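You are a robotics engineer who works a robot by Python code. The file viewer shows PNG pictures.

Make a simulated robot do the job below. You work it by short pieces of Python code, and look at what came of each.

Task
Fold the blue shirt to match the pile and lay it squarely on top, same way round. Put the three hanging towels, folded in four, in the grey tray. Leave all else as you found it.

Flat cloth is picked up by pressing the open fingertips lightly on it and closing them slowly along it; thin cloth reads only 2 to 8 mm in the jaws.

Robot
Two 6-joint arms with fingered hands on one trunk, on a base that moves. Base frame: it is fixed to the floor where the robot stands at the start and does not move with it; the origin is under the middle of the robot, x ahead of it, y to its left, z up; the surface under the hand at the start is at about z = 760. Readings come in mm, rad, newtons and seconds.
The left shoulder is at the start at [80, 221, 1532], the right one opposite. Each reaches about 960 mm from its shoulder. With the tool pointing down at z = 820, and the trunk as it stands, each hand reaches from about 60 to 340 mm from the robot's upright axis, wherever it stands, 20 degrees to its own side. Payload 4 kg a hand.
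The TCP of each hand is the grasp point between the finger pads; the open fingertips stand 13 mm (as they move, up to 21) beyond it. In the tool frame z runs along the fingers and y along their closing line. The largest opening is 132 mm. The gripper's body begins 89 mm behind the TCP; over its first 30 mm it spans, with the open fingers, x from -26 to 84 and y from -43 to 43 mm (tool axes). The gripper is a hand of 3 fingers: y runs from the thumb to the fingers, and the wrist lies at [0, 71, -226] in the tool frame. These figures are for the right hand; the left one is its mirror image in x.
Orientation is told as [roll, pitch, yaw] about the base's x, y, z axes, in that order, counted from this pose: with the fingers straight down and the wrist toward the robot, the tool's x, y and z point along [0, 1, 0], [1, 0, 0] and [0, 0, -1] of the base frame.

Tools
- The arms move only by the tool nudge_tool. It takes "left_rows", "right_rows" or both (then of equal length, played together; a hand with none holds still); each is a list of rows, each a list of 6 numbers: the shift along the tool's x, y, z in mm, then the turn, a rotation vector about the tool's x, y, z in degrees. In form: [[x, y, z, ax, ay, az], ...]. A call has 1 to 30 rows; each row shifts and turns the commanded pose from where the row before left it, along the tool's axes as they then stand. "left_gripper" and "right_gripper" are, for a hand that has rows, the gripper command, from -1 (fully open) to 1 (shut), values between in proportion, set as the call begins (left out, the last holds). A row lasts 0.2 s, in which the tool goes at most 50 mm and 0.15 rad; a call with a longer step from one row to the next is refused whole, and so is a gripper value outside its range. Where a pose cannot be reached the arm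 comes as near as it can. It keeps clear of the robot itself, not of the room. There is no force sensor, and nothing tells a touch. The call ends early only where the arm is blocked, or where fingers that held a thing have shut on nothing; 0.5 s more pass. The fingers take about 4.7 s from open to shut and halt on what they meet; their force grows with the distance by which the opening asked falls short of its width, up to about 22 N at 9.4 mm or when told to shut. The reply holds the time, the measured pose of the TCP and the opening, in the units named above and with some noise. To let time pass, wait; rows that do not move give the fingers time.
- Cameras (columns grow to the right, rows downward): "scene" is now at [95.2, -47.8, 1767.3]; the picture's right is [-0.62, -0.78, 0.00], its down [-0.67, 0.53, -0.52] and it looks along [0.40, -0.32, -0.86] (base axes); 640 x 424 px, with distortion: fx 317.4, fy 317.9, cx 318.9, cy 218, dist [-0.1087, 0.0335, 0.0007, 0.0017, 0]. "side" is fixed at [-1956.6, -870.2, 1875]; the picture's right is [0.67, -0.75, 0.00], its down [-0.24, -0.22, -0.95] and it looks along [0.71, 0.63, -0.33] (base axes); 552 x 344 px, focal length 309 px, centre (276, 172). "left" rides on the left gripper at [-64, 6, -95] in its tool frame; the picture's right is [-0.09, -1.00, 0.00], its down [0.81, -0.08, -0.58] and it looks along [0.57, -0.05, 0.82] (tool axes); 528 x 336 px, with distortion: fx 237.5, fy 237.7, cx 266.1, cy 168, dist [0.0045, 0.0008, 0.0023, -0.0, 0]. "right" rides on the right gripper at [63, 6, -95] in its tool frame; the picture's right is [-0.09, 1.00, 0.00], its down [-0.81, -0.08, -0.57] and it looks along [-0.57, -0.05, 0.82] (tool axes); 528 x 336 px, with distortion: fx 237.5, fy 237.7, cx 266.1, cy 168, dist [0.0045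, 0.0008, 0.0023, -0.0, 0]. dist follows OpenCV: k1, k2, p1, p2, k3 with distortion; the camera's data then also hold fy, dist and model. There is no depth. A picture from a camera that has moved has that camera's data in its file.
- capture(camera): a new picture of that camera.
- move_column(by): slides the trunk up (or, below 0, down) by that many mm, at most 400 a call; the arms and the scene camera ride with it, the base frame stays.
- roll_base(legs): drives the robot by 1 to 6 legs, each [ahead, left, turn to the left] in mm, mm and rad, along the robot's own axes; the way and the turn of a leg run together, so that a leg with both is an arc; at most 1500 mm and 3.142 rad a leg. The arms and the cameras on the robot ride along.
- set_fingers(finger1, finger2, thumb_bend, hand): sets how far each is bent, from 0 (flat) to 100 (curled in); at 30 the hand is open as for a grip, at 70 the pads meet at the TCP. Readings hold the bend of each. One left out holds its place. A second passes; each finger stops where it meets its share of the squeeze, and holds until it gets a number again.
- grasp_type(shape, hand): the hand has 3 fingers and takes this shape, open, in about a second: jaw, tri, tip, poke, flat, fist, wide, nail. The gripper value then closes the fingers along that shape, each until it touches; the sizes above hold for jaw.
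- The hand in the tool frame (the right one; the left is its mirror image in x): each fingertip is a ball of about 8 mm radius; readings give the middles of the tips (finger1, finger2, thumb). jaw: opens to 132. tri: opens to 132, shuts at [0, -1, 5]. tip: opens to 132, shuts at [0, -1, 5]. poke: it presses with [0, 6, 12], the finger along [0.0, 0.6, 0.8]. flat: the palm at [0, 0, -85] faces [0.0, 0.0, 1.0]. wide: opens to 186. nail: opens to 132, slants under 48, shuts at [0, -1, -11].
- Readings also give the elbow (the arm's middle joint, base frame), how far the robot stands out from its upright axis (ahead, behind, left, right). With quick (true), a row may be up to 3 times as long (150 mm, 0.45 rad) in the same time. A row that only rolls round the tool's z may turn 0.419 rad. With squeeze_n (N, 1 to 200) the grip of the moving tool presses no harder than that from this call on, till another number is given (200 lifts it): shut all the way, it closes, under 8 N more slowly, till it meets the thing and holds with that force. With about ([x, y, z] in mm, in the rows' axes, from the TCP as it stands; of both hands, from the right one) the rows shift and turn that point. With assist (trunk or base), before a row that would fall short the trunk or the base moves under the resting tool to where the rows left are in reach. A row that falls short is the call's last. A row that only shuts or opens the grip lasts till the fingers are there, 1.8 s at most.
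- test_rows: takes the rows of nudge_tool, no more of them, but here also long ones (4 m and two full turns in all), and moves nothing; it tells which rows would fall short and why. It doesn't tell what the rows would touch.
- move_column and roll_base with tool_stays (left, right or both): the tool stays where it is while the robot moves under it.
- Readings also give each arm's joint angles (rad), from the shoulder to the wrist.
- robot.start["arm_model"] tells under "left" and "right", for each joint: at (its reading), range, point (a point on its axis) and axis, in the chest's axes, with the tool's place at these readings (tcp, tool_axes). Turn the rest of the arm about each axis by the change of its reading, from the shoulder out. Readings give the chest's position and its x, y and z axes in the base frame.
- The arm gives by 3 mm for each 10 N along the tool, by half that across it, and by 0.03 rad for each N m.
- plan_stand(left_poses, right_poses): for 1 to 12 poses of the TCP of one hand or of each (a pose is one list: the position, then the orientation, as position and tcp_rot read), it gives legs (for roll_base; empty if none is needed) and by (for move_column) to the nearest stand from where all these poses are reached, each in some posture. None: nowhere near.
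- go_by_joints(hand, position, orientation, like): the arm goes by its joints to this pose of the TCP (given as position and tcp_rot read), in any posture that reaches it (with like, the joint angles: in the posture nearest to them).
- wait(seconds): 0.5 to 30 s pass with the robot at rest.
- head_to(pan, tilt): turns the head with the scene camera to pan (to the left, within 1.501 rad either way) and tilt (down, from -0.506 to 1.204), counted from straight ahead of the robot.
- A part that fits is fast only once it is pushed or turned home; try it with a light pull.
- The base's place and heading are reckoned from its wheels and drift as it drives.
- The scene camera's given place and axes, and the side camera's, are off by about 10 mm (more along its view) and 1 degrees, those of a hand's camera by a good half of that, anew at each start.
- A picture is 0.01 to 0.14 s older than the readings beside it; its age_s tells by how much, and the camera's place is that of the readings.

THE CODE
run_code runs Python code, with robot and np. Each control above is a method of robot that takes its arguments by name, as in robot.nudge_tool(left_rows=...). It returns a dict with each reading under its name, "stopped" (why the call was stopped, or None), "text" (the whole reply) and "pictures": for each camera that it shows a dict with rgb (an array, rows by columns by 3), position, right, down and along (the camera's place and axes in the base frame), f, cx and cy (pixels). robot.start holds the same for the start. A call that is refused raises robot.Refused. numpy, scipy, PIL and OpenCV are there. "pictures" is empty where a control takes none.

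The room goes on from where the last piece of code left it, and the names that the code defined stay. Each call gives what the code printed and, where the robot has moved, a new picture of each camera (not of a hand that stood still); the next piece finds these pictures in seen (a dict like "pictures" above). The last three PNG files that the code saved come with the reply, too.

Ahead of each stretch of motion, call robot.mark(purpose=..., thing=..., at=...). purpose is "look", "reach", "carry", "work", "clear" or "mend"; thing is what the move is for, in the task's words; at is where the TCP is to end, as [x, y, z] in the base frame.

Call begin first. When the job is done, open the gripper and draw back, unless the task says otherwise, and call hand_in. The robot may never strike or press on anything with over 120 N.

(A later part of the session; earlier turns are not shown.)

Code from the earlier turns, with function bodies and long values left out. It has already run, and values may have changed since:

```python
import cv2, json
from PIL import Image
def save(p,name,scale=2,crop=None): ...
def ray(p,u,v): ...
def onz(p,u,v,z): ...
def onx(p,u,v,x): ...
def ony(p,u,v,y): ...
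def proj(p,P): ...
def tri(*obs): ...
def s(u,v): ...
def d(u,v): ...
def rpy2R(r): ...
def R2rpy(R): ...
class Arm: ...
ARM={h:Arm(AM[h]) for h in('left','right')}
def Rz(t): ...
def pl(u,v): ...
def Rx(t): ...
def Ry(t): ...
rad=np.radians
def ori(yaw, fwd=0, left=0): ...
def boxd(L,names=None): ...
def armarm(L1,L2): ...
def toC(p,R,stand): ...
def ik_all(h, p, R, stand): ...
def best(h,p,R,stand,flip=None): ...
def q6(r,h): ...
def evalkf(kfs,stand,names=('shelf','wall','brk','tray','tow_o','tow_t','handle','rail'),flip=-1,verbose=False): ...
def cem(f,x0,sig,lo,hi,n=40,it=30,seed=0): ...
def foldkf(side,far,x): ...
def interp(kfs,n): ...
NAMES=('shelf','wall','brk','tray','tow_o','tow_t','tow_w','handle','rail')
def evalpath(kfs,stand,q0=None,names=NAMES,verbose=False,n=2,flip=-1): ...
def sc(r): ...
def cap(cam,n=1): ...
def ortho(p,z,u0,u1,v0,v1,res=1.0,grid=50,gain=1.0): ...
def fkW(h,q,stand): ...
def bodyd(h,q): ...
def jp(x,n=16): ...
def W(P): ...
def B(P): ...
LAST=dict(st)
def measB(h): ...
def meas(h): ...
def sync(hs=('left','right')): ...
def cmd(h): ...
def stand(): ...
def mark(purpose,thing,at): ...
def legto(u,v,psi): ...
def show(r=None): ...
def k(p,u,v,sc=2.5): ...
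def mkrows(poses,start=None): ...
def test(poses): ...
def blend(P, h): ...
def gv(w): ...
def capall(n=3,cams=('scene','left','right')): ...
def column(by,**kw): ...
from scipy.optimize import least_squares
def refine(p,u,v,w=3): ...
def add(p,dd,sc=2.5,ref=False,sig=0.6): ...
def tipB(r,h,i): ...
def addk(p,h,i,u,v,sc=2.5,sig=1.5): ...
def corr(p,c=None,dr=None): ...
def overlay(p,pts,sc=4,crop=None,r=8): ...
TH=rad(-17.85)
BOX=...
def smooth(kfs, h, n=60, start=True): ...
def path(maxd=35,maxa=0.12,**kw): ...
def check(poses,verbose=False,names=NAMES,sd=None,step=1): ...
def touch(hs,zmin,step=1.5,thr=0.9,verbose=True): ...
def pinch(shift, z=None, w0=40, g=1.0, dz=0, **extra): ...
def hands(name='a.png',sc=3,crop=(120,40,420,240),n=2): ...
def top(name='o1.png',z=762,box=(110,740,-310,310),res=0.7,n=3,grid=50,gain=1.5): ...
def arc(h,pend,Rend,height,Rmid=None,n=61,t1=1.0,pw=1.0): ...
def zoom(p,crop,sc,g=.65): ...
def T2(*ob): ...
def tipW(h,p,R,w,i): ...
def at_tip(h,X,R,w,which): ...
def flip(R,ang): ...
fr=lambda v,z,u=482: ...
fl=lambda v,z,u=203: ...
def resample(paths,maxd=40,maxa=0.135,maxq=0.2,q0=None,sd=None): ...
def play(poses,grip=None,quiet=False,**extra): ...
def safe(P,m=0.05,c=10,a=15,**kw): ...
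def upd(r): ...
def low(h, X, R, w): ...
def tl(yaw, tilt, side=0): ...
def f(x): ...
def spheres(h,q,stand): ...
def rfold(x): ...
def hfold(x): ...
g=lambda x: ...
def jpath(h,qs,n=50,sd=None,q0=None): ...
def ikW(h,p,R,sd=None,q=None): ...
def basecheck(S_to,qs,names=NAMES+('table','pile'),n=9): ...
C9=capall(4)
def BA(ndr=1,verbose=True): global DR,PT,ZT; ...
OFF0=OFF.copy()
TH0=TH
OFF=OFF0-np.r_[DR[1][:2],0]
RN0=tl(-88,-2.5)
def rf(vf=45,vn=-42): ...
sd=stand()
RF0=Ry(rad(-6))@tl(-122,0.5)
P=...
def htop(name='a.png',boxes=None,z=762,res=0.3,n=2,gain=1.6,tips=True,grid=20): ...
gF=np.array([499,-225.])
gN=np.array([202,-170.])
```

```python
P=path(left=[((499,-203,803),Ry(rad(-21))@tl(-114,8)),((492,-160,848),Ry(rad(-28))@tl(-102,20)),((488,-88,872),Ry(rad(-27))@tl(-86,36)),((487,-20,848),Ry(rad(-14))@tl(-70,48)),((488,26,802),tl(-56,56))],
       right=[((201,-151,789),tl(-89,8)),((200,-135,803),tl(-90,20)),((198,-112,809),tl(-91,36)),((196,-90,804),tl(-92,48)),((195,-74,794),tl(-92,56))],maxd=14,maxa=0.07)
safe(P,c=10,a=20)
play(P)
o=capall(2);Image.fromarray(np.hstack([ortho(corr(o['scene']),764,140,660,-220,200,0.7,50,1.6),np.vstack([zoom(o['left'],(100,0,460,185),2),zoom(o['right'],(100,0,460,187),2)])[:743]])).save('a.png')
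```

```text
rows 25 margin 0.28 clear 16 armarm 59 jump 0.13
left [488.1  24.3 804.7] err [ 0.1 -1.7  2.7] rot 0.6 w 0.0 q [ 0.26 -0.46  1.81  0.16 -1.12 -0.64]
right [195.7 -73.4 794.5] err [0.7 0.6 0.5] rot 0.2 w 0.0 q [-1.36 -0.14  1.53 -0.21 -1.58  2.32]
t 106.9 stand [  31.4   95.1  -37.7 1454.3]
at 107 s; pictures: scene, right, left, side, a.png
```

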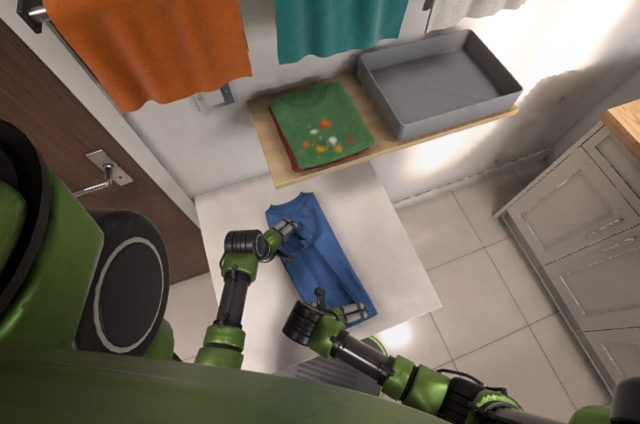

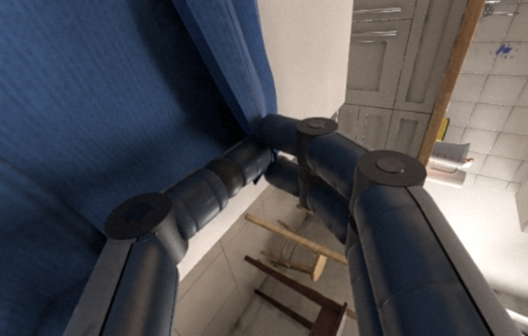

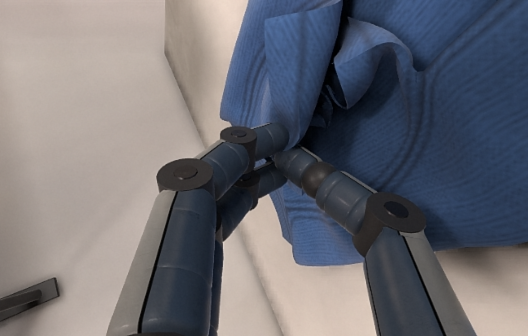

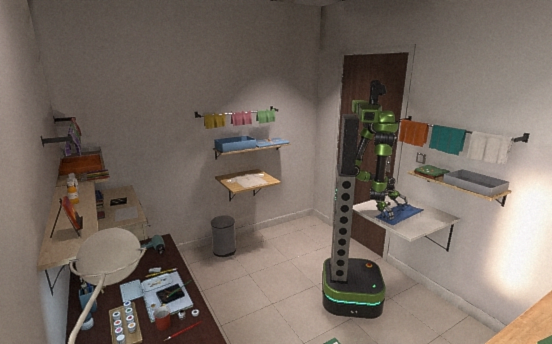

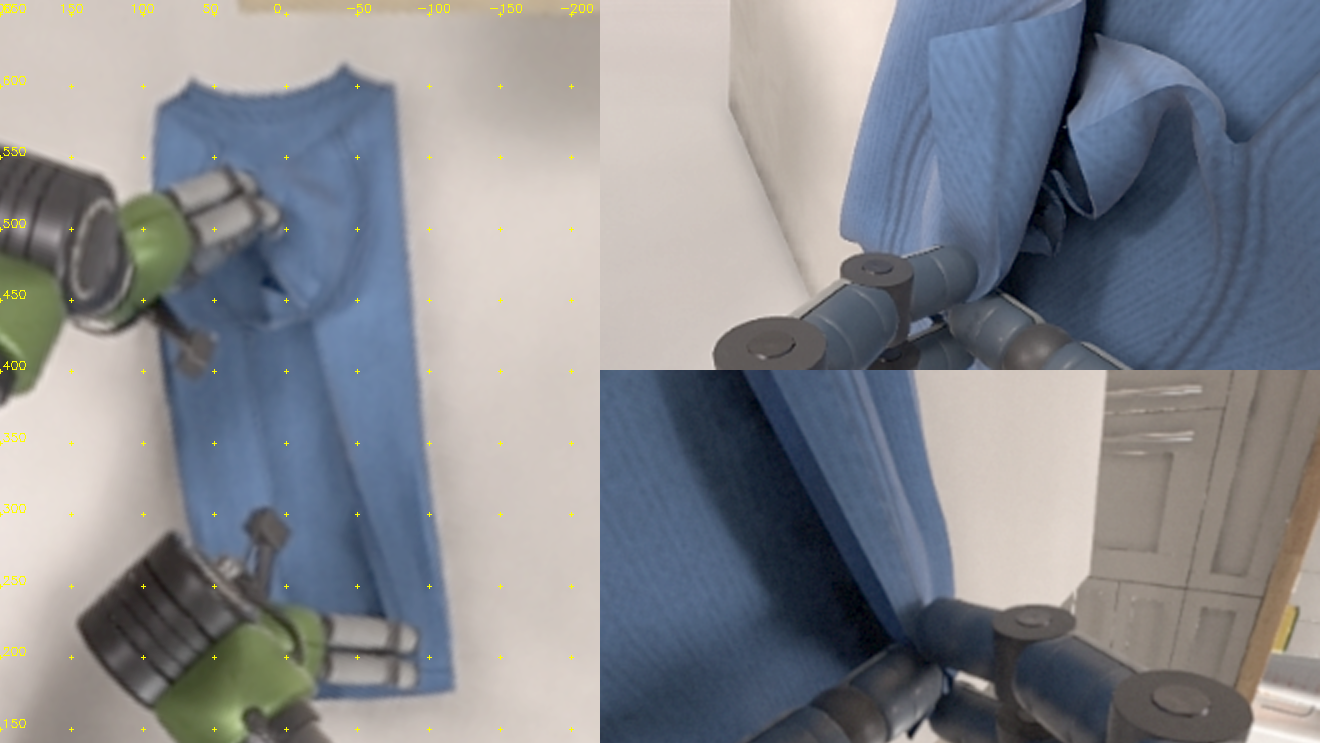

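```python
pl_,Rl=cmd('left');pr_,Rr=cmd('right')
play({'right':[(pr_+[0,4,0],Rr),(pr_+[0,8,0],Rr)],'left':[(pl_+[0,0,1.5],Rl),(pl_+[0,1,3],Rl)]},quiet=True)
mark('clear','blue shirt',(400,130,880))
pl_,Rl=cmd('left');pr_,Rr=cmd('right')
P={'left':[(pl_+Rl[:,1]*9*(i+1)/4,Rl) for i in range(4)],'right':[(pr_+Rr[:,1]*9*(i+1)/4,Rr) for i in range(4)]}
a=P['left'][-1][0];b=P['right'][-1][0]
P['left']+=[(a+np.array([-5*i,10*i,0.9*i*i]),Rl) for i in range(1,8)];P['right']+=[(b+np.array([-0.5*i*i,10*i,0.9*i*i]),Rr) for i in range(1,8)]
play(safe(P),grip={'left':gv(20),'right':gv(20)})
o=capall(3);Image.fromarray(np.hstack([ortho(corr(o['scene']),764,140,660,-220,200,0.7,50,1.6),np.vstack([zoom(o['left'],(100,0,460,185),2),zoom(o['right'],(100,0,460,187),2)])[:743]])).save('a.png')
```

```text
rows 11 margin 0.24 clear 83 armarm -14 jump 0.06
l [489  26 807] [ 0.3 -0.5  1.8  0.2 -1.1 -0.6] m0.69 shelf 89 | r [195 -67 796] [-1.4 -0.1  1.5 -0.2 -1.6  2.3] m0.42 shelf 223 | aa 55
l [491  23 812] [ 0.2 -0.5  1.8  0.2 -1.1 -0.6] m0.70 shelf 83 | r [195 -71 801] [-1.4 -0.1  1.6 -0.2 -1.6  2.3] m0.41 shelf 221 | aa 57
l [476  53 821] [ 0.4 -0.5  1.9  0.2 -1.2 -0.8] m0.63 shelf 107 | r [190 -41 810] [-1.4 -0.1  1.5 -0.2 -1.6  2.4] m0.37 shelf 227 | aa 33
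l [461  83 845] [ 0.5 -0.6  2.   0.2 -1.2 -0.9] m0.56 shelf 129 | r [177 -11 834] [-1.5 -0.1  1.6 -0.2 -1.7  2.5] m0.28 shelf 241 | aa 0
l [456  93 857] [ 0.6 -0.6  2.   0.2 -1.3 -1. ] m0.52 shelf 137 | r [170  -1 846] [-1.6 -0.1  1.6 -0.2 -1.8  2.5] m0.24 shelf 248 | aa -14
rows 11 margin 0.24 clear 83 armarm -14 jump 0.16
Traceback (most recent call last):
  File "code55", line 9, in <module>
    play(safe(P),grip={'left':gv(20),'right':gv(20)})
         ~~~~^^^
  File "code37", line 37, in safe
    if not(r[0]>m and r[1]>c and r[2]>a): check(P,**{**kw,'verbose':True,'step':3});raise RuntimeError('unsafe')
                                                                                    ^^^^^^^^^^^^^^^^^^^^^^^^^^^^
RuntimeError: unsafe
at 108 s; pictures: scene, right, left, side
```

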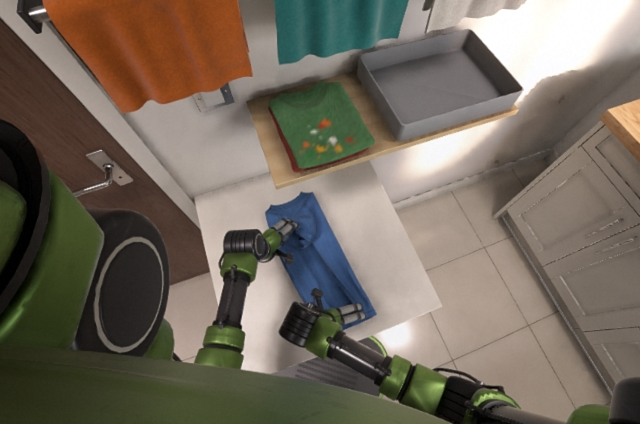

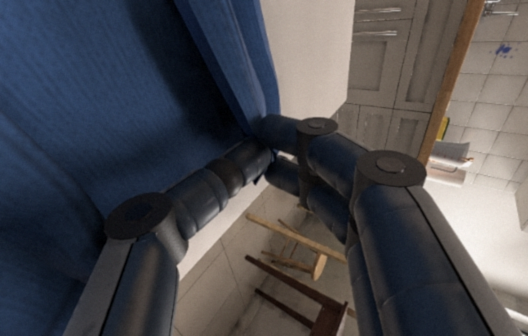

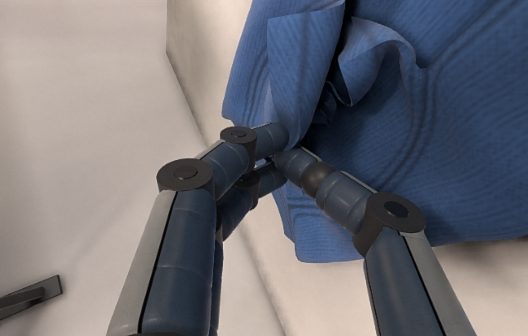

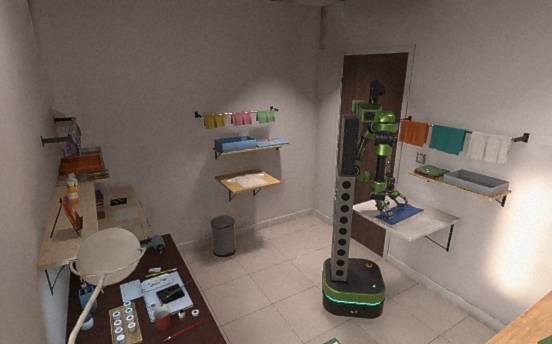

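```python
P={'left':[(pl_+Rl[:,1]*9*(i+1)/4,Rl) for i in range(4)],'right':[(pr_+Rr[:,1]*9*(i+1)/4,Rr) for i in range(4)]}
P['left']+=[(a+np.array([-3*i,11*i,0.9*i*i]),Rl) for i in range(1,8)];P['right']+=[(b+np.array([0,12*i-0.8*i*i,0.9*i*i]),tl(-92,56-0.6*i*i)) for i in range(1,8)]
play(safe(P),grip={'left':gv(20),'right':gv(20)})
o=capall(3);Image.fromarray(np.hstack([ortho(corr(o['scene']),764,140,660,-220,200,0.7,50,1.6),np.vstack([zoom(o['left'],(100,0,460,185),2),zoom(o['right'],(100,0,460,187),2)])[:743]])).save('a.png')
```

```text
rows 11 margin 0.40 clear 83 armarm 43 jump 0.12
NOTE {'left hand out of reach, approached as far as the arm can': "row 5 (row 5: the arm would meet the robot's body; short by 9.0 mm and 0.0 rad)"}
STOPPED None
left [490.6  23.9 815.9] err [ 20.8 -76.  -40.7] rot 0.6 w 21.3 q [ 0.26 -0.47  1.85  0.16 -1.15 -0.63]
right [195.1 -59.2 803.3] err [  0.2 -33.  -42.3] rot 28.9 w 21.3 q [-1.39 -0.13  1.55 -0.2  -1.61  2.35]
t 109.2 stand [  31.4   95.3  -37.7 1454.3]
Traceback (most recent call last):
  File "code56", line 4, in <module>
    play(safe(P),grip={'left':gv(20),'right':gv(20)})
    ~~~~^^^^^^^^^^^^^^^^^^^^^^^^^^^^^^^^^^^^^^^^^^^^^
  File "code37", line 32, in play
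    print('STOPPED',r['stopped']);show();sync(poses.keys());raise RuntimeError('stopped')
                                                            ^^^^^^^^^^^^^^^^^^^^^^^^^^^^^
RuntimeError: stopped
at 109 s; pictures: scene, right, left, side
```

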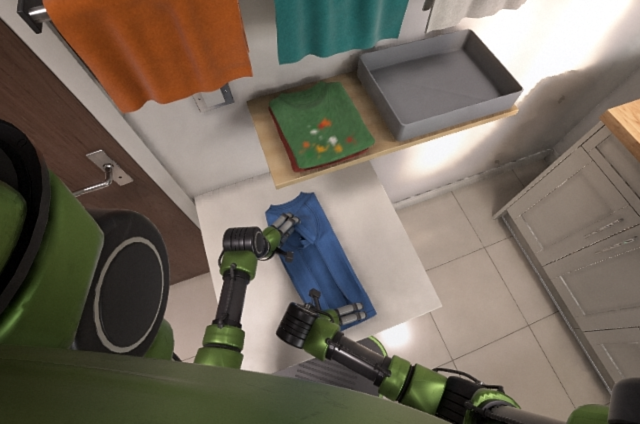

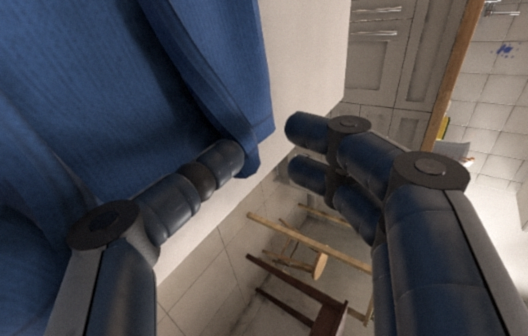

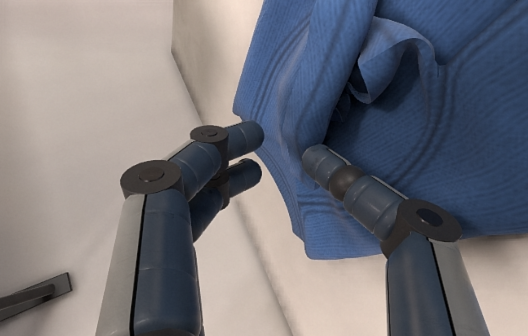

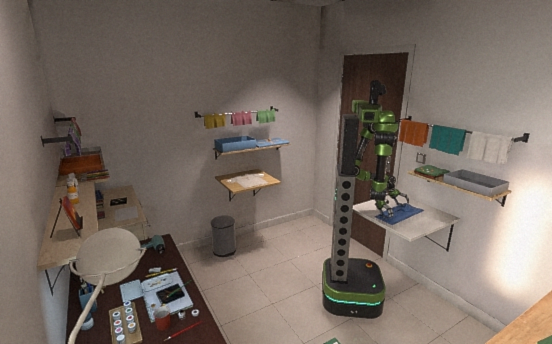

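```python
def cold(h,q):
    L=spheres(h,q,(0,0,0,0))[3:];dd=np.maximum(np.array([-210,-140,-1500])-L[:,:3],L[:,:3]-np.array([-50,140,0]))
    return (np.linalg.norm(np.maximum(dd,0),axis=1)+np.minimum(dd.max(1),0)-L[:,3]).min()
print('now',cold('left',q6(LAST,'left')),'past ok',cold('right',np.array([.23,-.45,1.85,.62,-.21,-2.79])),cold('left',np.array([-.2,-.52,2.28,-.45,-1.52,-.56])))
def evalpath(kfs,stand,q0=None,names=NAMES,verbose=False,n=2,flip=-1):
    m=9;c=999;aa=999;Q={} if q0 is None else dict(q0);jump=0
    for kf in (interp(kfs,n) if n>1 else kfs):
        Ls=[];txt=''
        for h,(p,R) in kf.items():
            if h in Q:
                q,er=ARM[h].ik(*toC(p,R,stand),Q[h],it=12,lim=False)
                if er>5e-3:
                    if verbose: print('unreachable',h,p)
                    return -9,-999,-999,9
                jump=max(jump,np.abs(q-Q[h]).max())
            else:
                q,mm=best(h,p,R,stand,flip)
                if q is None:
                    if verbose: print('unreachable',h,p)
                    return -9,-999,-999,9
            Q[h]=q;mm=min(ARM[h].margin(q),(cold(h,q)-COLD0)/150,q[2]-0.33)
            m=min(m,mm);L=spheres(h,q,stand);Ls.append(L);bd=boxd(L,names);c=min(c,min(bd.values()))
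            if verbose: txt+='%s %s %s m%.2f %s %.0f | '%(h[0],np.round(p).astype(int),q.round(1),mm,min(bd,key=bd.get),min(bd.values()))
        if len(Ls)==2:
            x=armarm(*Ls);aa=min(aa,x);txt+='aa %.0f'%x
        if verbose: print(txt)
    evalpath.Q=Q
    return m,c,aa,jump
COLD0=cold('left',q6(LAST,'left'))-2
pl_,Rl=cmd('left');pr_,Rr=cmd('right')
P=path(left=[(pl_+[0,22,6],tl(-60,43)),(pl_+[-25,60,40],tl(-68,25)),(pl_+[-40,110,60],tl(-75,15))],right=[(pr_+[0,26,6],tl(-92,48)),(pr_+[3,30,40],tl(-95,28)),(pr_+[-5,-40,60],tl(-110,10))],maxd=18)
play(safe(P,m=0.0))
o=capall(3);Image.fromarray(np.hstack([ortho(corr(o['scene']),764,140,660,-220,200,0.7,50,1.6),np.vstack([zoom(o['left'],(40,40,400,225),2),zoom(o['right'],(20,0,380,187),2)])[:743]])).save('a.png')
```

```text
now -34.17386752308093 past ok -29.810057364227667 30.130084576783617
rows 10 margin 0.00 clear 13 armarm 35 jump 0.16
left [449.3 133.6 875.9] err [-1.3 -0.3 -0. ] rot 0.2 w 21.1 q [ 0.25 -0.37  2.12 -0.37 -2.   -1.01]
right [190.5 -99.2 863.4] err [ 0.4 -0.   0.1] rot 0.2 w 21.1 q [-0.66 -0.43  2.12  0.49 -1.5   1.93]
t 111.7 stand [  31.1   94.8  -37.7 1454.3]
at 112 s; pictures: scene, right, left, side, a.png
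```

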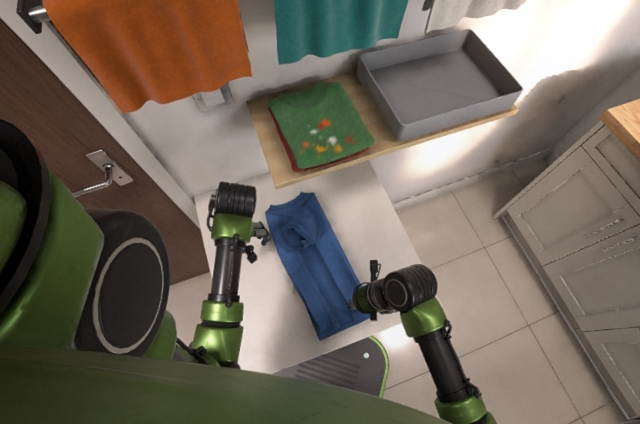

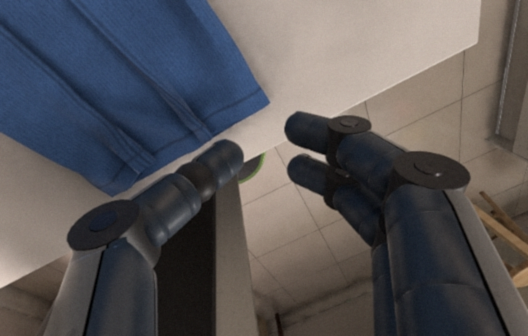

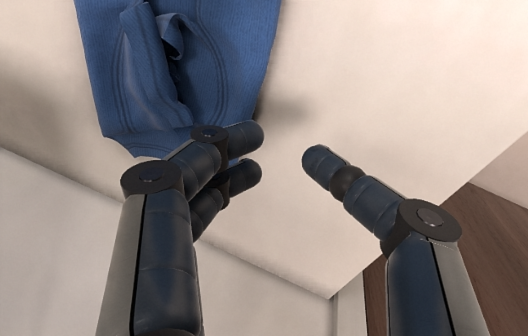

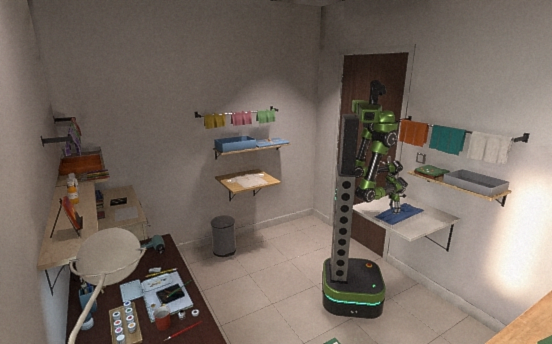

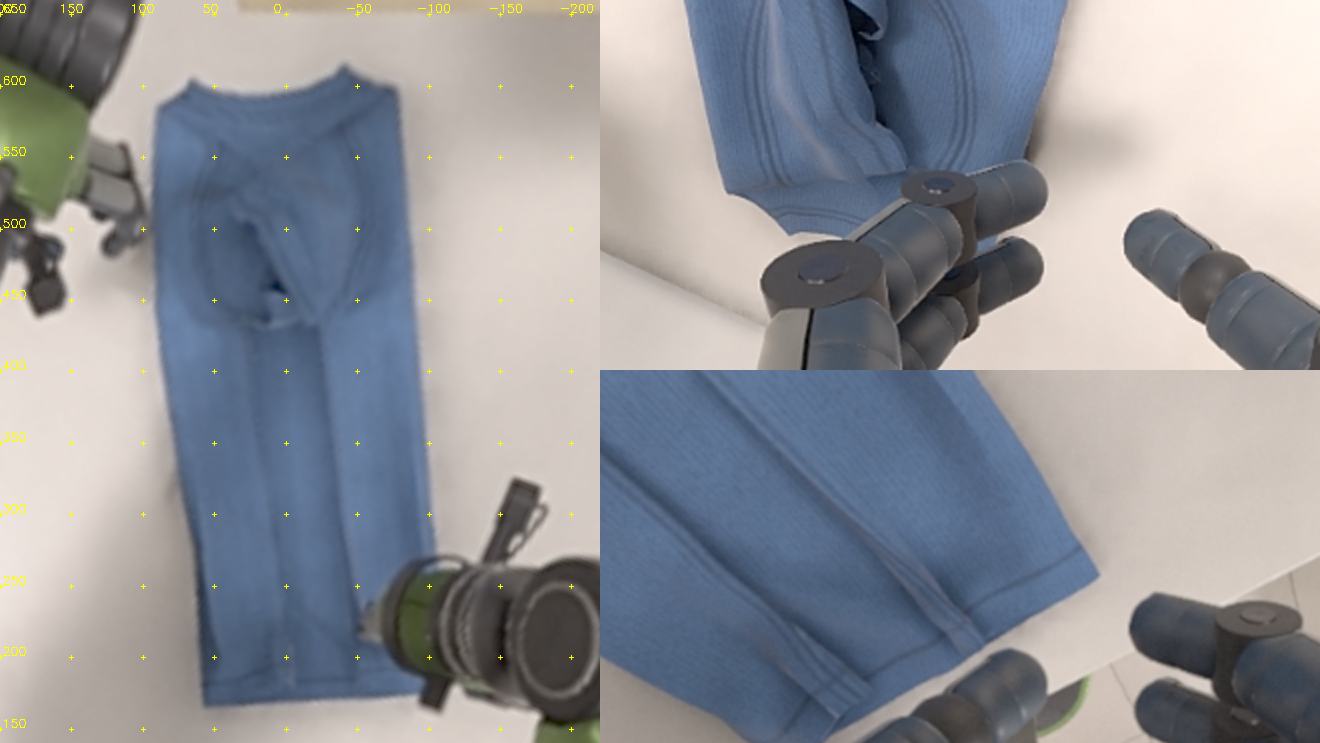

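```python
def onu(p,x,y,u):
    o,dd=ray(p,x,y);o=W(o);dd=dd@Rz(TH);return o+dd*(u-o[0])/dd[0]
def onzW(p,x,y,z): return W(onz(p,x,y,z))
c9=corr(C9['left']);print(onu(c9,250,285,724),onu(c9,40,117,724),onu(c9,243,298,715))
Image.fromarray(np.hstack([zoom(C9['left'],(0,86,300,336),2.4,.6),zoom(cap('side',4),(400,150,520,250),6,.7)])).save('a.png')
def hfold(x):
    y1,y2,a,c=x
    L=lambda t:Ry(rad(-t))@tl(184+y1,0);R=lambda t:Ry(rad(-t))@tl(184+y2,0)
    return [{'left':((575,67,775),L(0)),'right':((586,-59,775),R(0))},
            {'left':((550,65,790),L(a/2)),'right':((561,-61,790),R(a/2))},
            {'left':((400,54,850),L(a)),'right':((409,-72,850),R(a))},
            {'left':((212,40,800),L(c)),'right':((219,-86,800),R(c))}]
BOX['brk']=([540,-75,960],[730,-35,1075])
g=lambda x: sc(evalpath(hfold(x[4:]),tuple(x[:4]),n=3))
for x0 in([-100,0,0,1400,-20,20,35,50],[-30,110,-30,1400,-10,10,35,50],[-30,-110,30,1400,-10,10,35,50]):
    x,fv=cem(g,x0,[40,30,10,40,8,8,5,5],[-300,-300,-60,1100,-25,-25,15,45],[30,300,60,1500,25,25,50,60],n=30,it=20);XH=x
    print(x.round(),fv,np.round(evalpath(hfold(x[4:]),tuple(x[:4]),n=3),2),evalpath.Q)
```

```text
[724.     8.85 966.48] [ 724.   -545.65  968.84] [715.    11.46 983.34]
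[-236.   17.   -3. 1129.    2.   25.   33.   45.] -71.29505730752841 [  0.06 -35.6   21.59   0.4 ] {'left': array([-0.88, -0.26,  2.39, -1.17, -1.15, -2.17]), 'right': array([-0.49, -0.38,  2.5 , -0.18, -0.7 ,  2.94])}
[ -55.  123.  -15. 1384.  -14.   25.   43.   46.] -71.22343823750212 [  0.28 -35.6   44.19   0.43] {'left': array([-1.59, -0.24,  1.61, -1.46, -1.72, -1.48]), 'right': array([-0.06, -0.79,  1.92,  2.05, -0.59,  0.58])}
[ -10. -175.   21. 1344.    9.   25.   36.   47.] -71.43002859965989 [ -0.04 -35.58  13.61   0.73] {'left': array([-1.44, -0.86,  2.03, -1.65, -1.21, -1.  ]), 'right': array([-1.71, -0.29,  1.78, -1.44, -1.75, -1.83])}
at 112 s; pictures: a.png
```

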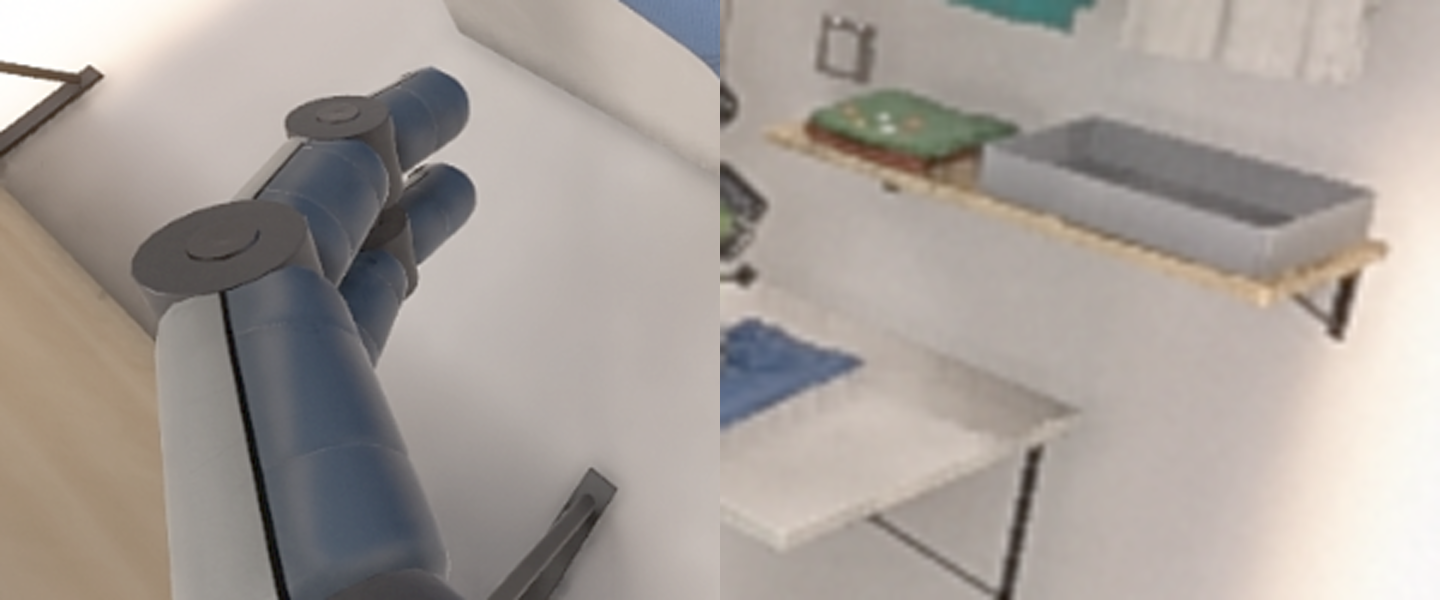

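```python
BOX['brk']=([660,-2,960],[730,22,1075]);BOX['brk2']=([600,0,1005],[660,20,1075]);BOX['brk3']=([540,0,1040],[600,20,1075]);NAMES=NAMES+('brk2','brk3')
evalpath.__defaults__=(None,NAMES,False,2,-1);check.__defaults__=(False,NAMES,None,1)
def hfold(x):
    y1,y2,a,c,s1=x
    L=lambda t,s_=0:Rx(rad(-s_))@Ry(rad(-t))@tl(184+y1,0);R=lambda t,s_=0:Rx(rad(s_))@Ry(rad(-t))@tl(184+y2,0)
    return [{'left':((575,67,775),L(0,3)),'right':((586,-59,775),R(0,3))},
            {'left':((550,65,790),L(a/2,s1/2)),'right':((561,-61,790),R(a/2,s1/2))},
            {'left':((400,54,850),L(a,s1)),'right':((409,-72,850),R(a,s1))},
            {'left':((212,40,800),L(c,s1)),'right':((219,-86,800),R(c,s1))}]
g=lambda x: sc(evalpath(hfold(x[4:]),tuple(x[:4]),n=3));RES=[]
for x0 in([-100,0,0,1400,-15,15,35,50,5],[-55,130,-18,1380,-10,15,35,50,5],[-60,260,-35,1380,-10,15,35,50,5]):
    x,fv=cem(g,x0,[40,30,10,40,8,8,5,5,3],[-300,-300,-60,1100,-20,-20,15,45,0],[30,400,60,1500,20,20,50,60,10],n=30,it=22);RES.append(x)
    print(x.round(),fv,np.round(evalpath(hfold(x[4:]),tuple(x[:4]),n=3),2),evalpath.Q)
```

```text
[ -96.   14.   -1. 1425.   -8.   -3.   34.   45.    8.] 12.025395660340164 [ 0.2  17.66 23.61  0.49] {'left': array([-1.45, -0.44,  1.63, -1.55, -1.39, -1.11]), 'right': array([-1.3 , -0.6 ,  1.71, -1.63, -1.26, -0.99])}
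[-103.  128.  -17. 1312.   -7.   20.   47.   46.    7.] 28.34755163921283 [ 0.34 18.44 53.15  0.32] {'left': array([-1.4 , -0.31,  1.88, -1.5 , -1.66, -1.47]), 'right': array([-0.08, -0.72,  2.11,  1.75, -0.5 ,  1.16])}
[ -85.  169.  -27. 1294.  -13.   16.   37.   46.    7.] 23.706298647053096 [ 0.25 18.12 55.95  0.4 ] {'left': array([-1.39, -0.27,  1.9 , -1.51, -1.76, -1.61]), 'right': array([-0.03, -0.64,  2.13,  1.56, -0.67,  1.41])}
at 112 s; pictures: none, as the robot has not moved
```

```python
XH=RES[1];S3=tuple(XH[:4]);print(np.round(evalpath(hfold(XH[4:]),S3,n=2,verbose=True),2))
HL=lambda t,s_=3:Rx(rad(-s_))@Ry(rad(-t))@tl(177,0);HR=lambda t,s_=3:Rx(rad(s_))@Ry(rad(-t))@tl(203,0)
qL=ikW('left',(470,75,850),HL(25,6),S3,np.array([-.5,.1,1.5,-.8,-.8,-2]));qR=ikW('right',(470,-65,850),HR(25,6),S3,np.array([0,0,1.5,.5,-.5,2.4]));print(qL,qR)
basecheck(S3[:3]+(1454,),{h:q6(LAST,h) for h in ARM})
mark('reach','blue shirt, collar end',(575,67,775))
r=upd(robot.roll_base(legs=[legto(*S3[:3])]));sync();show(r)
P=resample({'left':jpath('left',[qL]),'right':jpath('right',[qR])},maxd=40,maxa=0.14)
safe(P,m=-0.01,c=20,a=25);print(min(p[2] for h in P for p,R in P[h]))
play(P,grip={'left':gv(32),'right':gv(32)})
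column(S3[3]-LAST['chest position'][2])
r=upd(robot.head_to(pan=0.05,tilt=1.05))
o=capall(3)
Image.fromarray(np.hstack([ortho(corr(o['scene']),762,110,740,-310,310,0.9,50,1.5),ortho(corr(o['left']),762,440,740,-100,150,300/700,20,1.6)])).save('a.png')
```

```text
l [575  67 775] [-0.2  0.4  1.3 -0.3 -1.1 -2.7] m0.34 brk3 28 | r [586 -59 775] [-0.3  0.7  0.8  0.4 -0.9  2.6] m0.40 shelf 18 | aa 53
l [562  66 782] [-0.2  0.3  1.5 -0.4 -0.9 -2.5] m0.45 shelf 48 | r [574 -60 782] [-0.3  0.5  1.1  0.4 -0.8  2.6] m0.43 shelf 29 | aa 55
l [550  65 790] [-0.3  0.1  1.6 -0.7 -0.8 -2.4] m0.64 shelf 78 | r [561 -61 790] [-0.3  0.3  1.3  0.5 -0.6  2.5] m0.52 shelf 62 | aa 57
l [475  60 820] [-0.5 -0.1  1.8 -1.  -0.8 -2. ] m0.72 shelf 130 | r [485 -66 820] [-0.3  0.   1.7  0.6 -0.5  2.4] m0.62 shelf 120 | aa 61
l [400  54 850] [-0.7 -0.2  2.  -1.4 -1.  -1.7] m0.61 shelf 166 | r [409 -72 850] [-0.3 -0.2  1.9  1.  -0.4  2. ] m0.53 shelf 161 | aa 63
l [306  47 825] [-1.  -0.3  2.  -1.5 -1.3 -1.6] m0.61 shelf 247 | r [314 -79 825] [-0.2 -0.5  2.1  1.3 -0.4  1.6] m0.44 shelf 242 | aa 63
l [212  40 800] [-1.4 -0.3  1.9 -1.5 -1.7 -1.5] m0.35 shelf 332 | r [219 -86 800] [-0.1 -0.7  2.1  1.7 -0.5  1.2] m0.35 shelf 328 | aa 64
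[ 0.34 18.44 53.15  0.46]
[-0.38 -0.05  1.98 -0.65 -0.98 -2.38] [-0.28  0.1   1.81  0.43 -0.84  2.62]
[([31, 95, -38], 'shelf', 27), ([15, 102, -35], 'shelf', 56), ([-2, 108, -33], 'shelf', 86), ([-19, 113, -30], 'table', 112), ([-36, 118, -27], 'table', 112), ([-53, 121, -25], 'table', 112), ([-71, 124, -22], 'table', 112), ([-88, 127, -20], 'table', 112), ([-106, 128, -17], 'table', 114)]
left [275.1 310.7 874.9] err [0. 0. 0.] rot 0.0 w 21.1 q [ 0.24 -0.37  2.12 -0.37 -2.   -1.01]
right [114.2   2.1 862.8] err [0. 0. 0.] rot 0.0 w 21.1 q [-0.66 -0.43  2.12  0.49 -1.49  1.93]
t 113.4 stand [-101.9  128.2  -16.9 1454.3]
rows 17 margin 0.07 clear -12 armarm 79 jump 0.08
l [292 301 877] [ 0.2 -0.3  2.1 -0.4 -1.9 -1.1] m0.07 shelf 249 | r [135   5 865] [-0.6 -0.4  2.1  0.5 -1.5  2. ] m0.48 shelf 268 | aa 219
l [336 269 887] [ 0.1 -0.3  2.1 -0.4 -1.8 -1.3] m0.25 shelf 217 | r [198   9 874] [-0.6 -0.3  2.   0.5 -1.3  2.1] m0.53 shelf 213 | aa 187
l [374 232 901] [-0.  -0.2  2.1 -0.5 -1.6 -1.6] m0.43 shelf 187 | r [262   5 890] [-0.5 -0.2  2.   0.5 -1.2  2.2] m0.58 shelf 159 | aa 151
l [407 192 920] [-0.1 -0.2  2.  -0.5 -1.4 -1.8] m0.53 shelf 159 | r [327  -6 912] [-0.4 -0.1  1.9  0.5 -1.1  2.3] m0.63 shelf 107 | aa 120
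l [438 147 945] [-0.2 -0.1  2.  -0.6 -1.2 -2.1] m0.56 shelf 99 | r [390 -25 941] [-0.4 -0.   1.9  0.4 -1.   2.5] m0.54 shelf 57 | aa 99
l [464  95 979] [-0.3 -0.1  2.  -0.6 -1.  -2.3] m0.58 shelf 40 | r [452 -53 978] [-0.3  0.1  1.8  0.4 -0.9  2.6] m0.42 shelf 8 | aa 85
l [472  76 993] [-0.4 -0.   2.  -0.7 -1.  -2.4] m0.58 shelf 22 | r [472 -64 993] [-0.3  0.1  1.8  0.4 -0.8  2.6] m0.38 shelf -12 | aa 79
rows 17 margin 0.07 clear -12 armarm 79 jump 0.24
Traceback (most recent call last):
  File "code60", line 9, in <module>
    safe(P,m=-0.01,c=20,a=25);print(min(p[2] for h in P for p,R in P[h]))
    ~~~~^^^^^^^^^^^^^^^^^^^^^
  File "code37", line 37, in safe
    if not(r[0]>m and r[1]>c and r[2]>a): check(P,**{**kw,'verbose':True,'step':3});raise RuntimeError('unsafe')
                                                                                    ^^^^^^^^^^^^^^^^^^^^^^^^^^^^
RuntimeError: unsafe
at 113 s; pictures: scene, right, left, side
```

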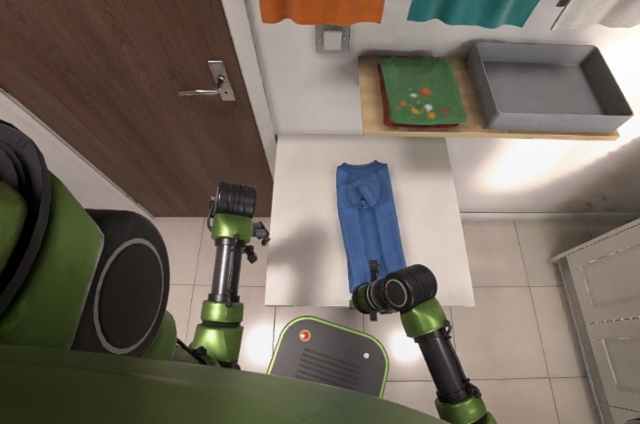

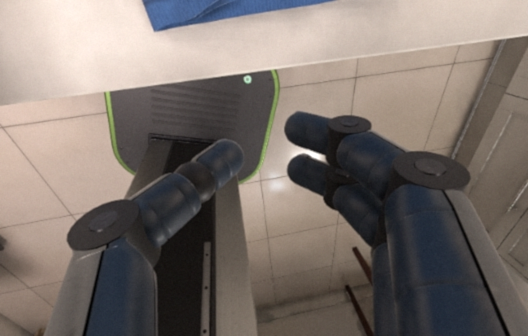

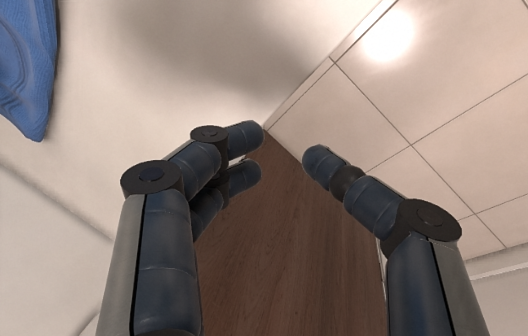

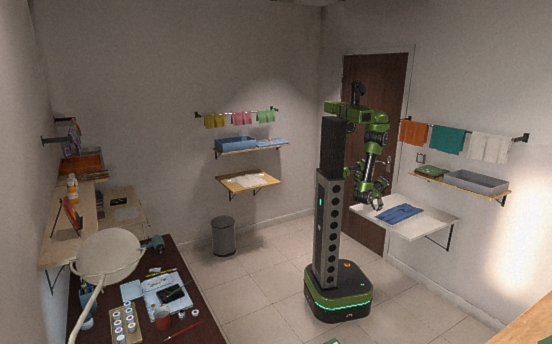

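```python
REF={n:(PT[n]-OFF0)@Rz(TH0) for n in PT}
def reloc(p,dd,ref=True,apply=True):
    global TH,OFF
    q=corr(p);A=[];Bb=[]
    for n,(u,v) in dd.items():
        if ref:u,v=refine(p,u,v)
        A.append(onz(q,u,v,REF[n][2])[:2]);Bb.append(REF[n][:2])
    A=np.array(A);Bb=np.array(Bb)
    f=lambda x:np.r_[(Bb@Rz(x[2])[:2,:2].T+x[:2]-A).ravel(),(x[2]-TH)*300]
    x=least_squares(f,[OFF[0],OFF[1],TH]);print('shift',(W(np.r_[A.mean(0),0])[:2]-Bb.mean(0)).round(1),'turn %.2f'%np.degrees(x.x[2]-TH),'res',x.fun[:-1].round(1))
    if apply: OFF=np.r_[x.x[:2],0];TH=x.x[2]
S10=cap('scene',4);S10['cam']='scene'
reloc(S10,dict(tabFL=(265,305),tabFR=(475,305),tabBL=(277,135),shFL=(363,132),white=(428,107),orange=(403,103)))
Image.fromarray(np.hstack([ortho(corr(S10),762,110,740,-310,310,0.9,50,1.5),ortho(corr(S10),1127,420,770,-640,60,0.5,50,1.5)[:700,:700]])).save('a.png')
sd=stand()[:3]+(S3[3],)
qL=ikW('left',(400,85,850),HL(25,6),sd,np.array([-.5,.1,1.5,-.8,-.8,-2]));qR=ikW('right',(400,-65,850),HR(25,6),sd,np.array([0,0,1.5,.5,-.5,2.4]))
P=resample({'left':jpath('left',[qL]),'right':jpath('right',[qR])},maxd=40,maxa=0.14)
safe(P,m=-0.01,c=20,a=25)
play(P,grip={'left':gv(32),'right':gv(32)})
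column(S3[3]-LAST['chest position'][2]);
```

```text
shift [-1.5 -0.7] turn -0.03 res [-0.8  0.2  2.5  0.9 -0.7 -1.   1.1 -4.7 -0.8  1.7 -1.3  3. ]
rows 17 margin 0.06 clear 54 armarm 89 jump 0.08
left [397.6  85.4 993.6] err [-2.4  0.4  1.1] rot 0.2 w 32.6 q [-0.51 -0.22  2.15 -0.76 -1.06 -2.26]
right [397.1 -65.3 993.6] err [-2.9 -0.3  1.1] rot 0.2 w 32.8 q [-0.28 -0.09  2.04  0.41 -0.87  2.64]
t 118.2 stand [-103.2  128.2  -16.9 1454.3]
left [397.5  85.9 851.7] err [0. 0. 0.] rot 0.0 w 32.6 q [-0.51 -0.22  2.15 -0.76 -1.06 -2.26]
right [396.8 -65.3 851.4] err [0. 0. 0.] rot 0.0 w 32.8 q [-0.28 -0.09  2.04  0.41 -0.87  2.64]
t 120.7 stand [-103.5  128.3  -16.9 1311.9]
at 121 s; pictures: scene, right, left, side, a.png
```

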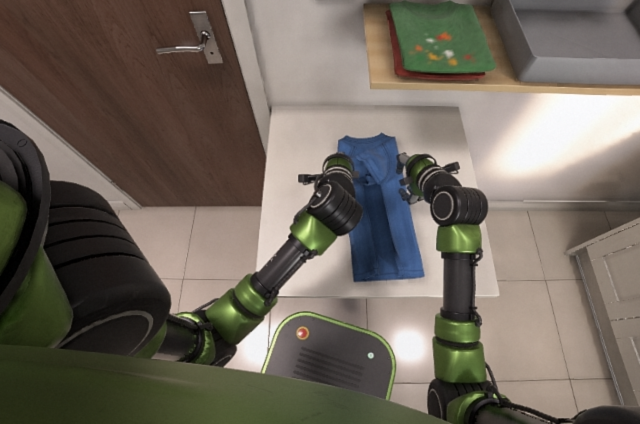

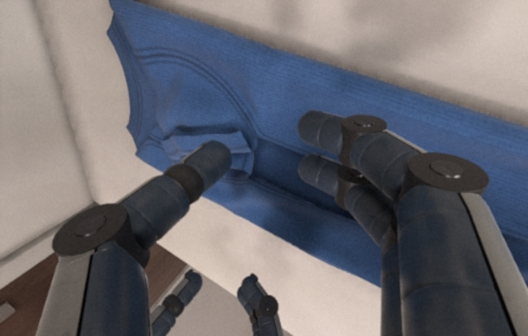

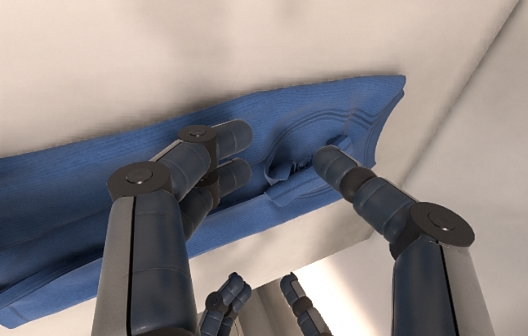

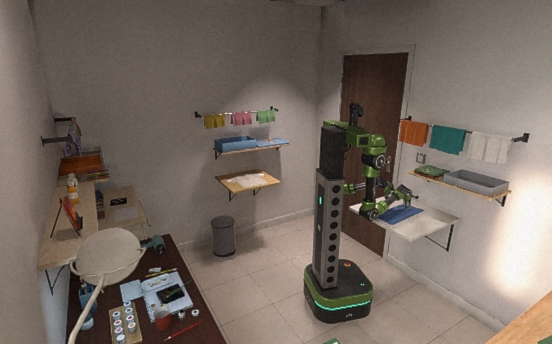

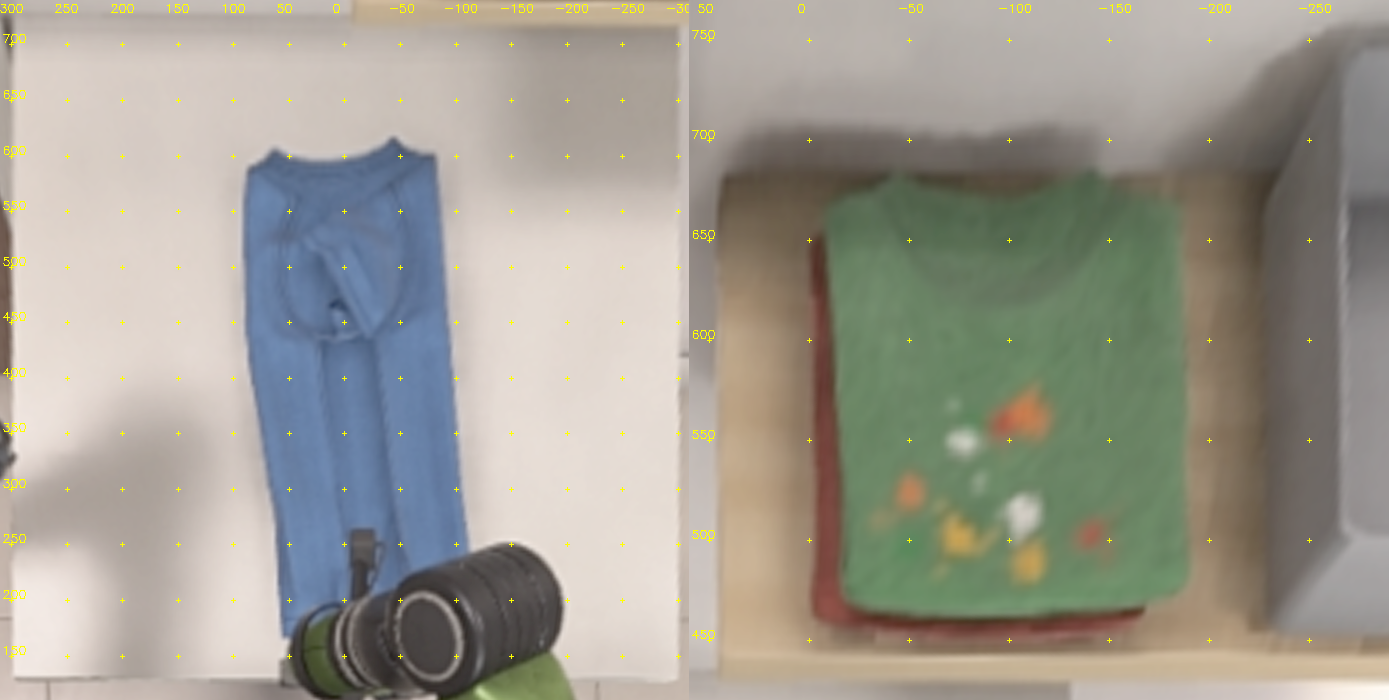

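```python
P=path(left=[((520,72,822),HL(18,4)),((575,69,798),HL(8)),((585,69,784),HL(0))],right=[((520,-60,822),HR(20,4)),((578,-58,798),HR(9)),((588,-58,784),HR(0))],maxd=22)
play(safe(P,c=5))
o=htop(boxes={'left':(520,670,-10,140),'right':(520,670,-130,20)},gain=2)
```

```text
rows 11 margin 0.32 clear 9 armarm 51 jump 0.19
left [585.2  69.  784.4] err [ 0.2 -0.   0.4] rot 0.2 w 32.6 q [-0.15  0.41  1.35 -0.25 -1.1  -2.68]
right [588.9 -57.2 783.8] err [ 0.9  0.8 -0.2] rot 0.3 w 32.8 q [-0.31  0.71  0.85  0.37 -0.92  2.65]
t 123.7 stand [-101.1  127.9  -16.9 1311.9]
at 124 s; pictures: scene, right, left, side, a.png
```

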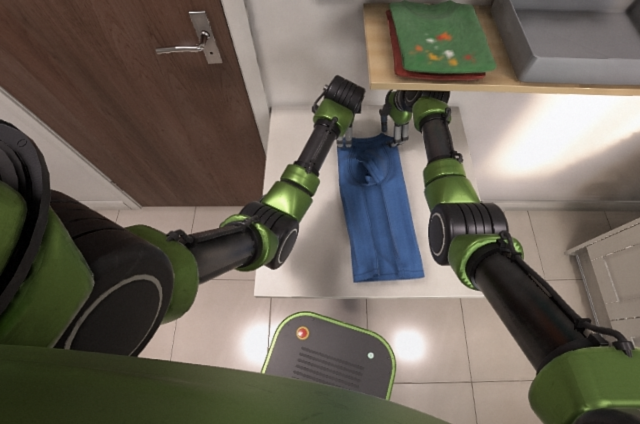

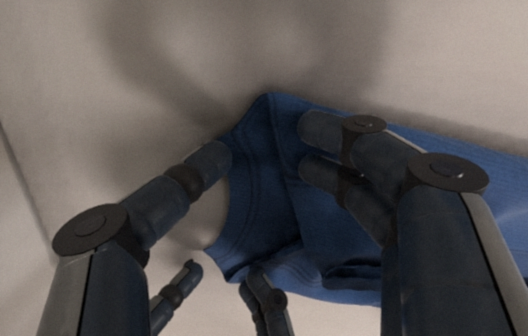

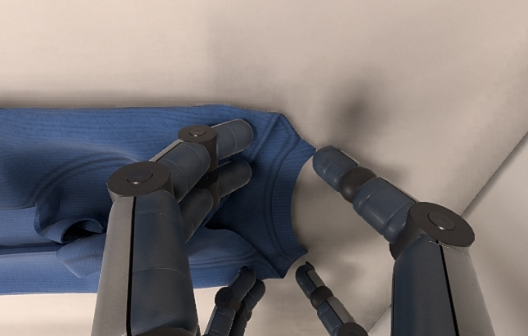

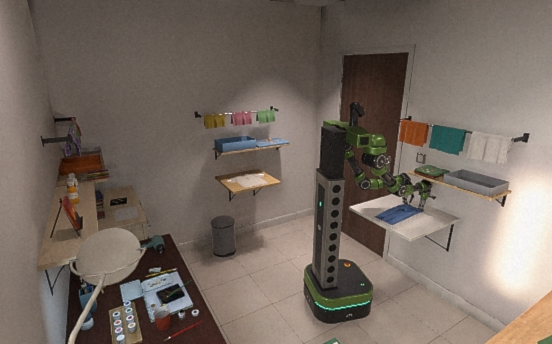

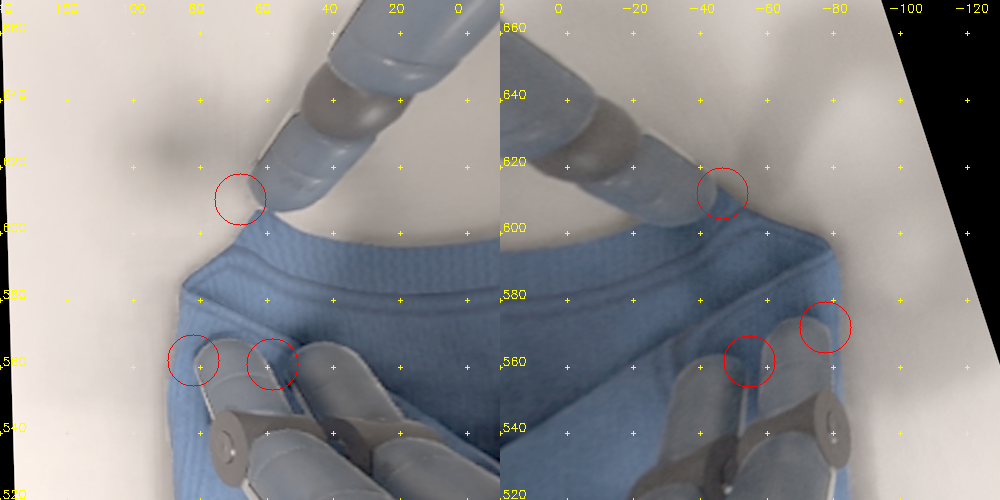

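```python
RLh=Rx(rad(-2))@tl(177,3);RRh=Rx(rad(2))@tl(203,3)
play(safe({'left':[((581,67,z),RLh) for z in(780.5,777.5,775.6,774.6)],'right':[((585,-59,z),RRh) for z in(780.5,777.5,775.8,774.8)]},c=5))
mark('work','blue shirt, fold in half',(200,40,800))
pinch({'left':15,'right':15},w0=32,dz=0)
hands(sc=2.5);
```

```text
rows 4 margin 0.31 clear 10 armarm 38 jump 0.09
left [581.6  66.4 776.4] err [ 0.6 -0.6  1.8] rot 0.3 w 32.1 q [-0.16  0.45  1.28 -0.23 -1.12 -2.69]
right [586.4 -58.2 776. ] err [1.4 0.8 1.2] rot 0.4 w 33.0 q [-0.33  0.75  0.76  0.32 -0.91  2.66]
t 125.1 stand [-101.7  128.2  -16.9 1312. ]
left [567.   66.7 777.7] err [ 1.  -1.1  2.3] rot 0.2 w 0.0 q [-0.17  0.41  1.35 -0.24 -1.15 -2.69]
right [572.6 -64.3 777.1] err [1.4 0.5 1.7] rot 0.6 w 0.0 q [-0.31  0.69  0.88  0.32 -0.97  2.67]
t 127.4 stand [-101.8  128.1  -16.9 1311.9]
left [[-12.0, 6.2, 5.6], [11.8, -0.7, 3.4], [0.4, -4.9, 4.2]] [71.0, 73.0, 70.0]
right [[11.8, 3.9, 4.7], [-12.3, 0.8, 5.1], [0.1, -3.3, 2.8]] [71.0, 73.0, 70.0]
at 128 s; pictures: scene, right, left, side, a.png
```

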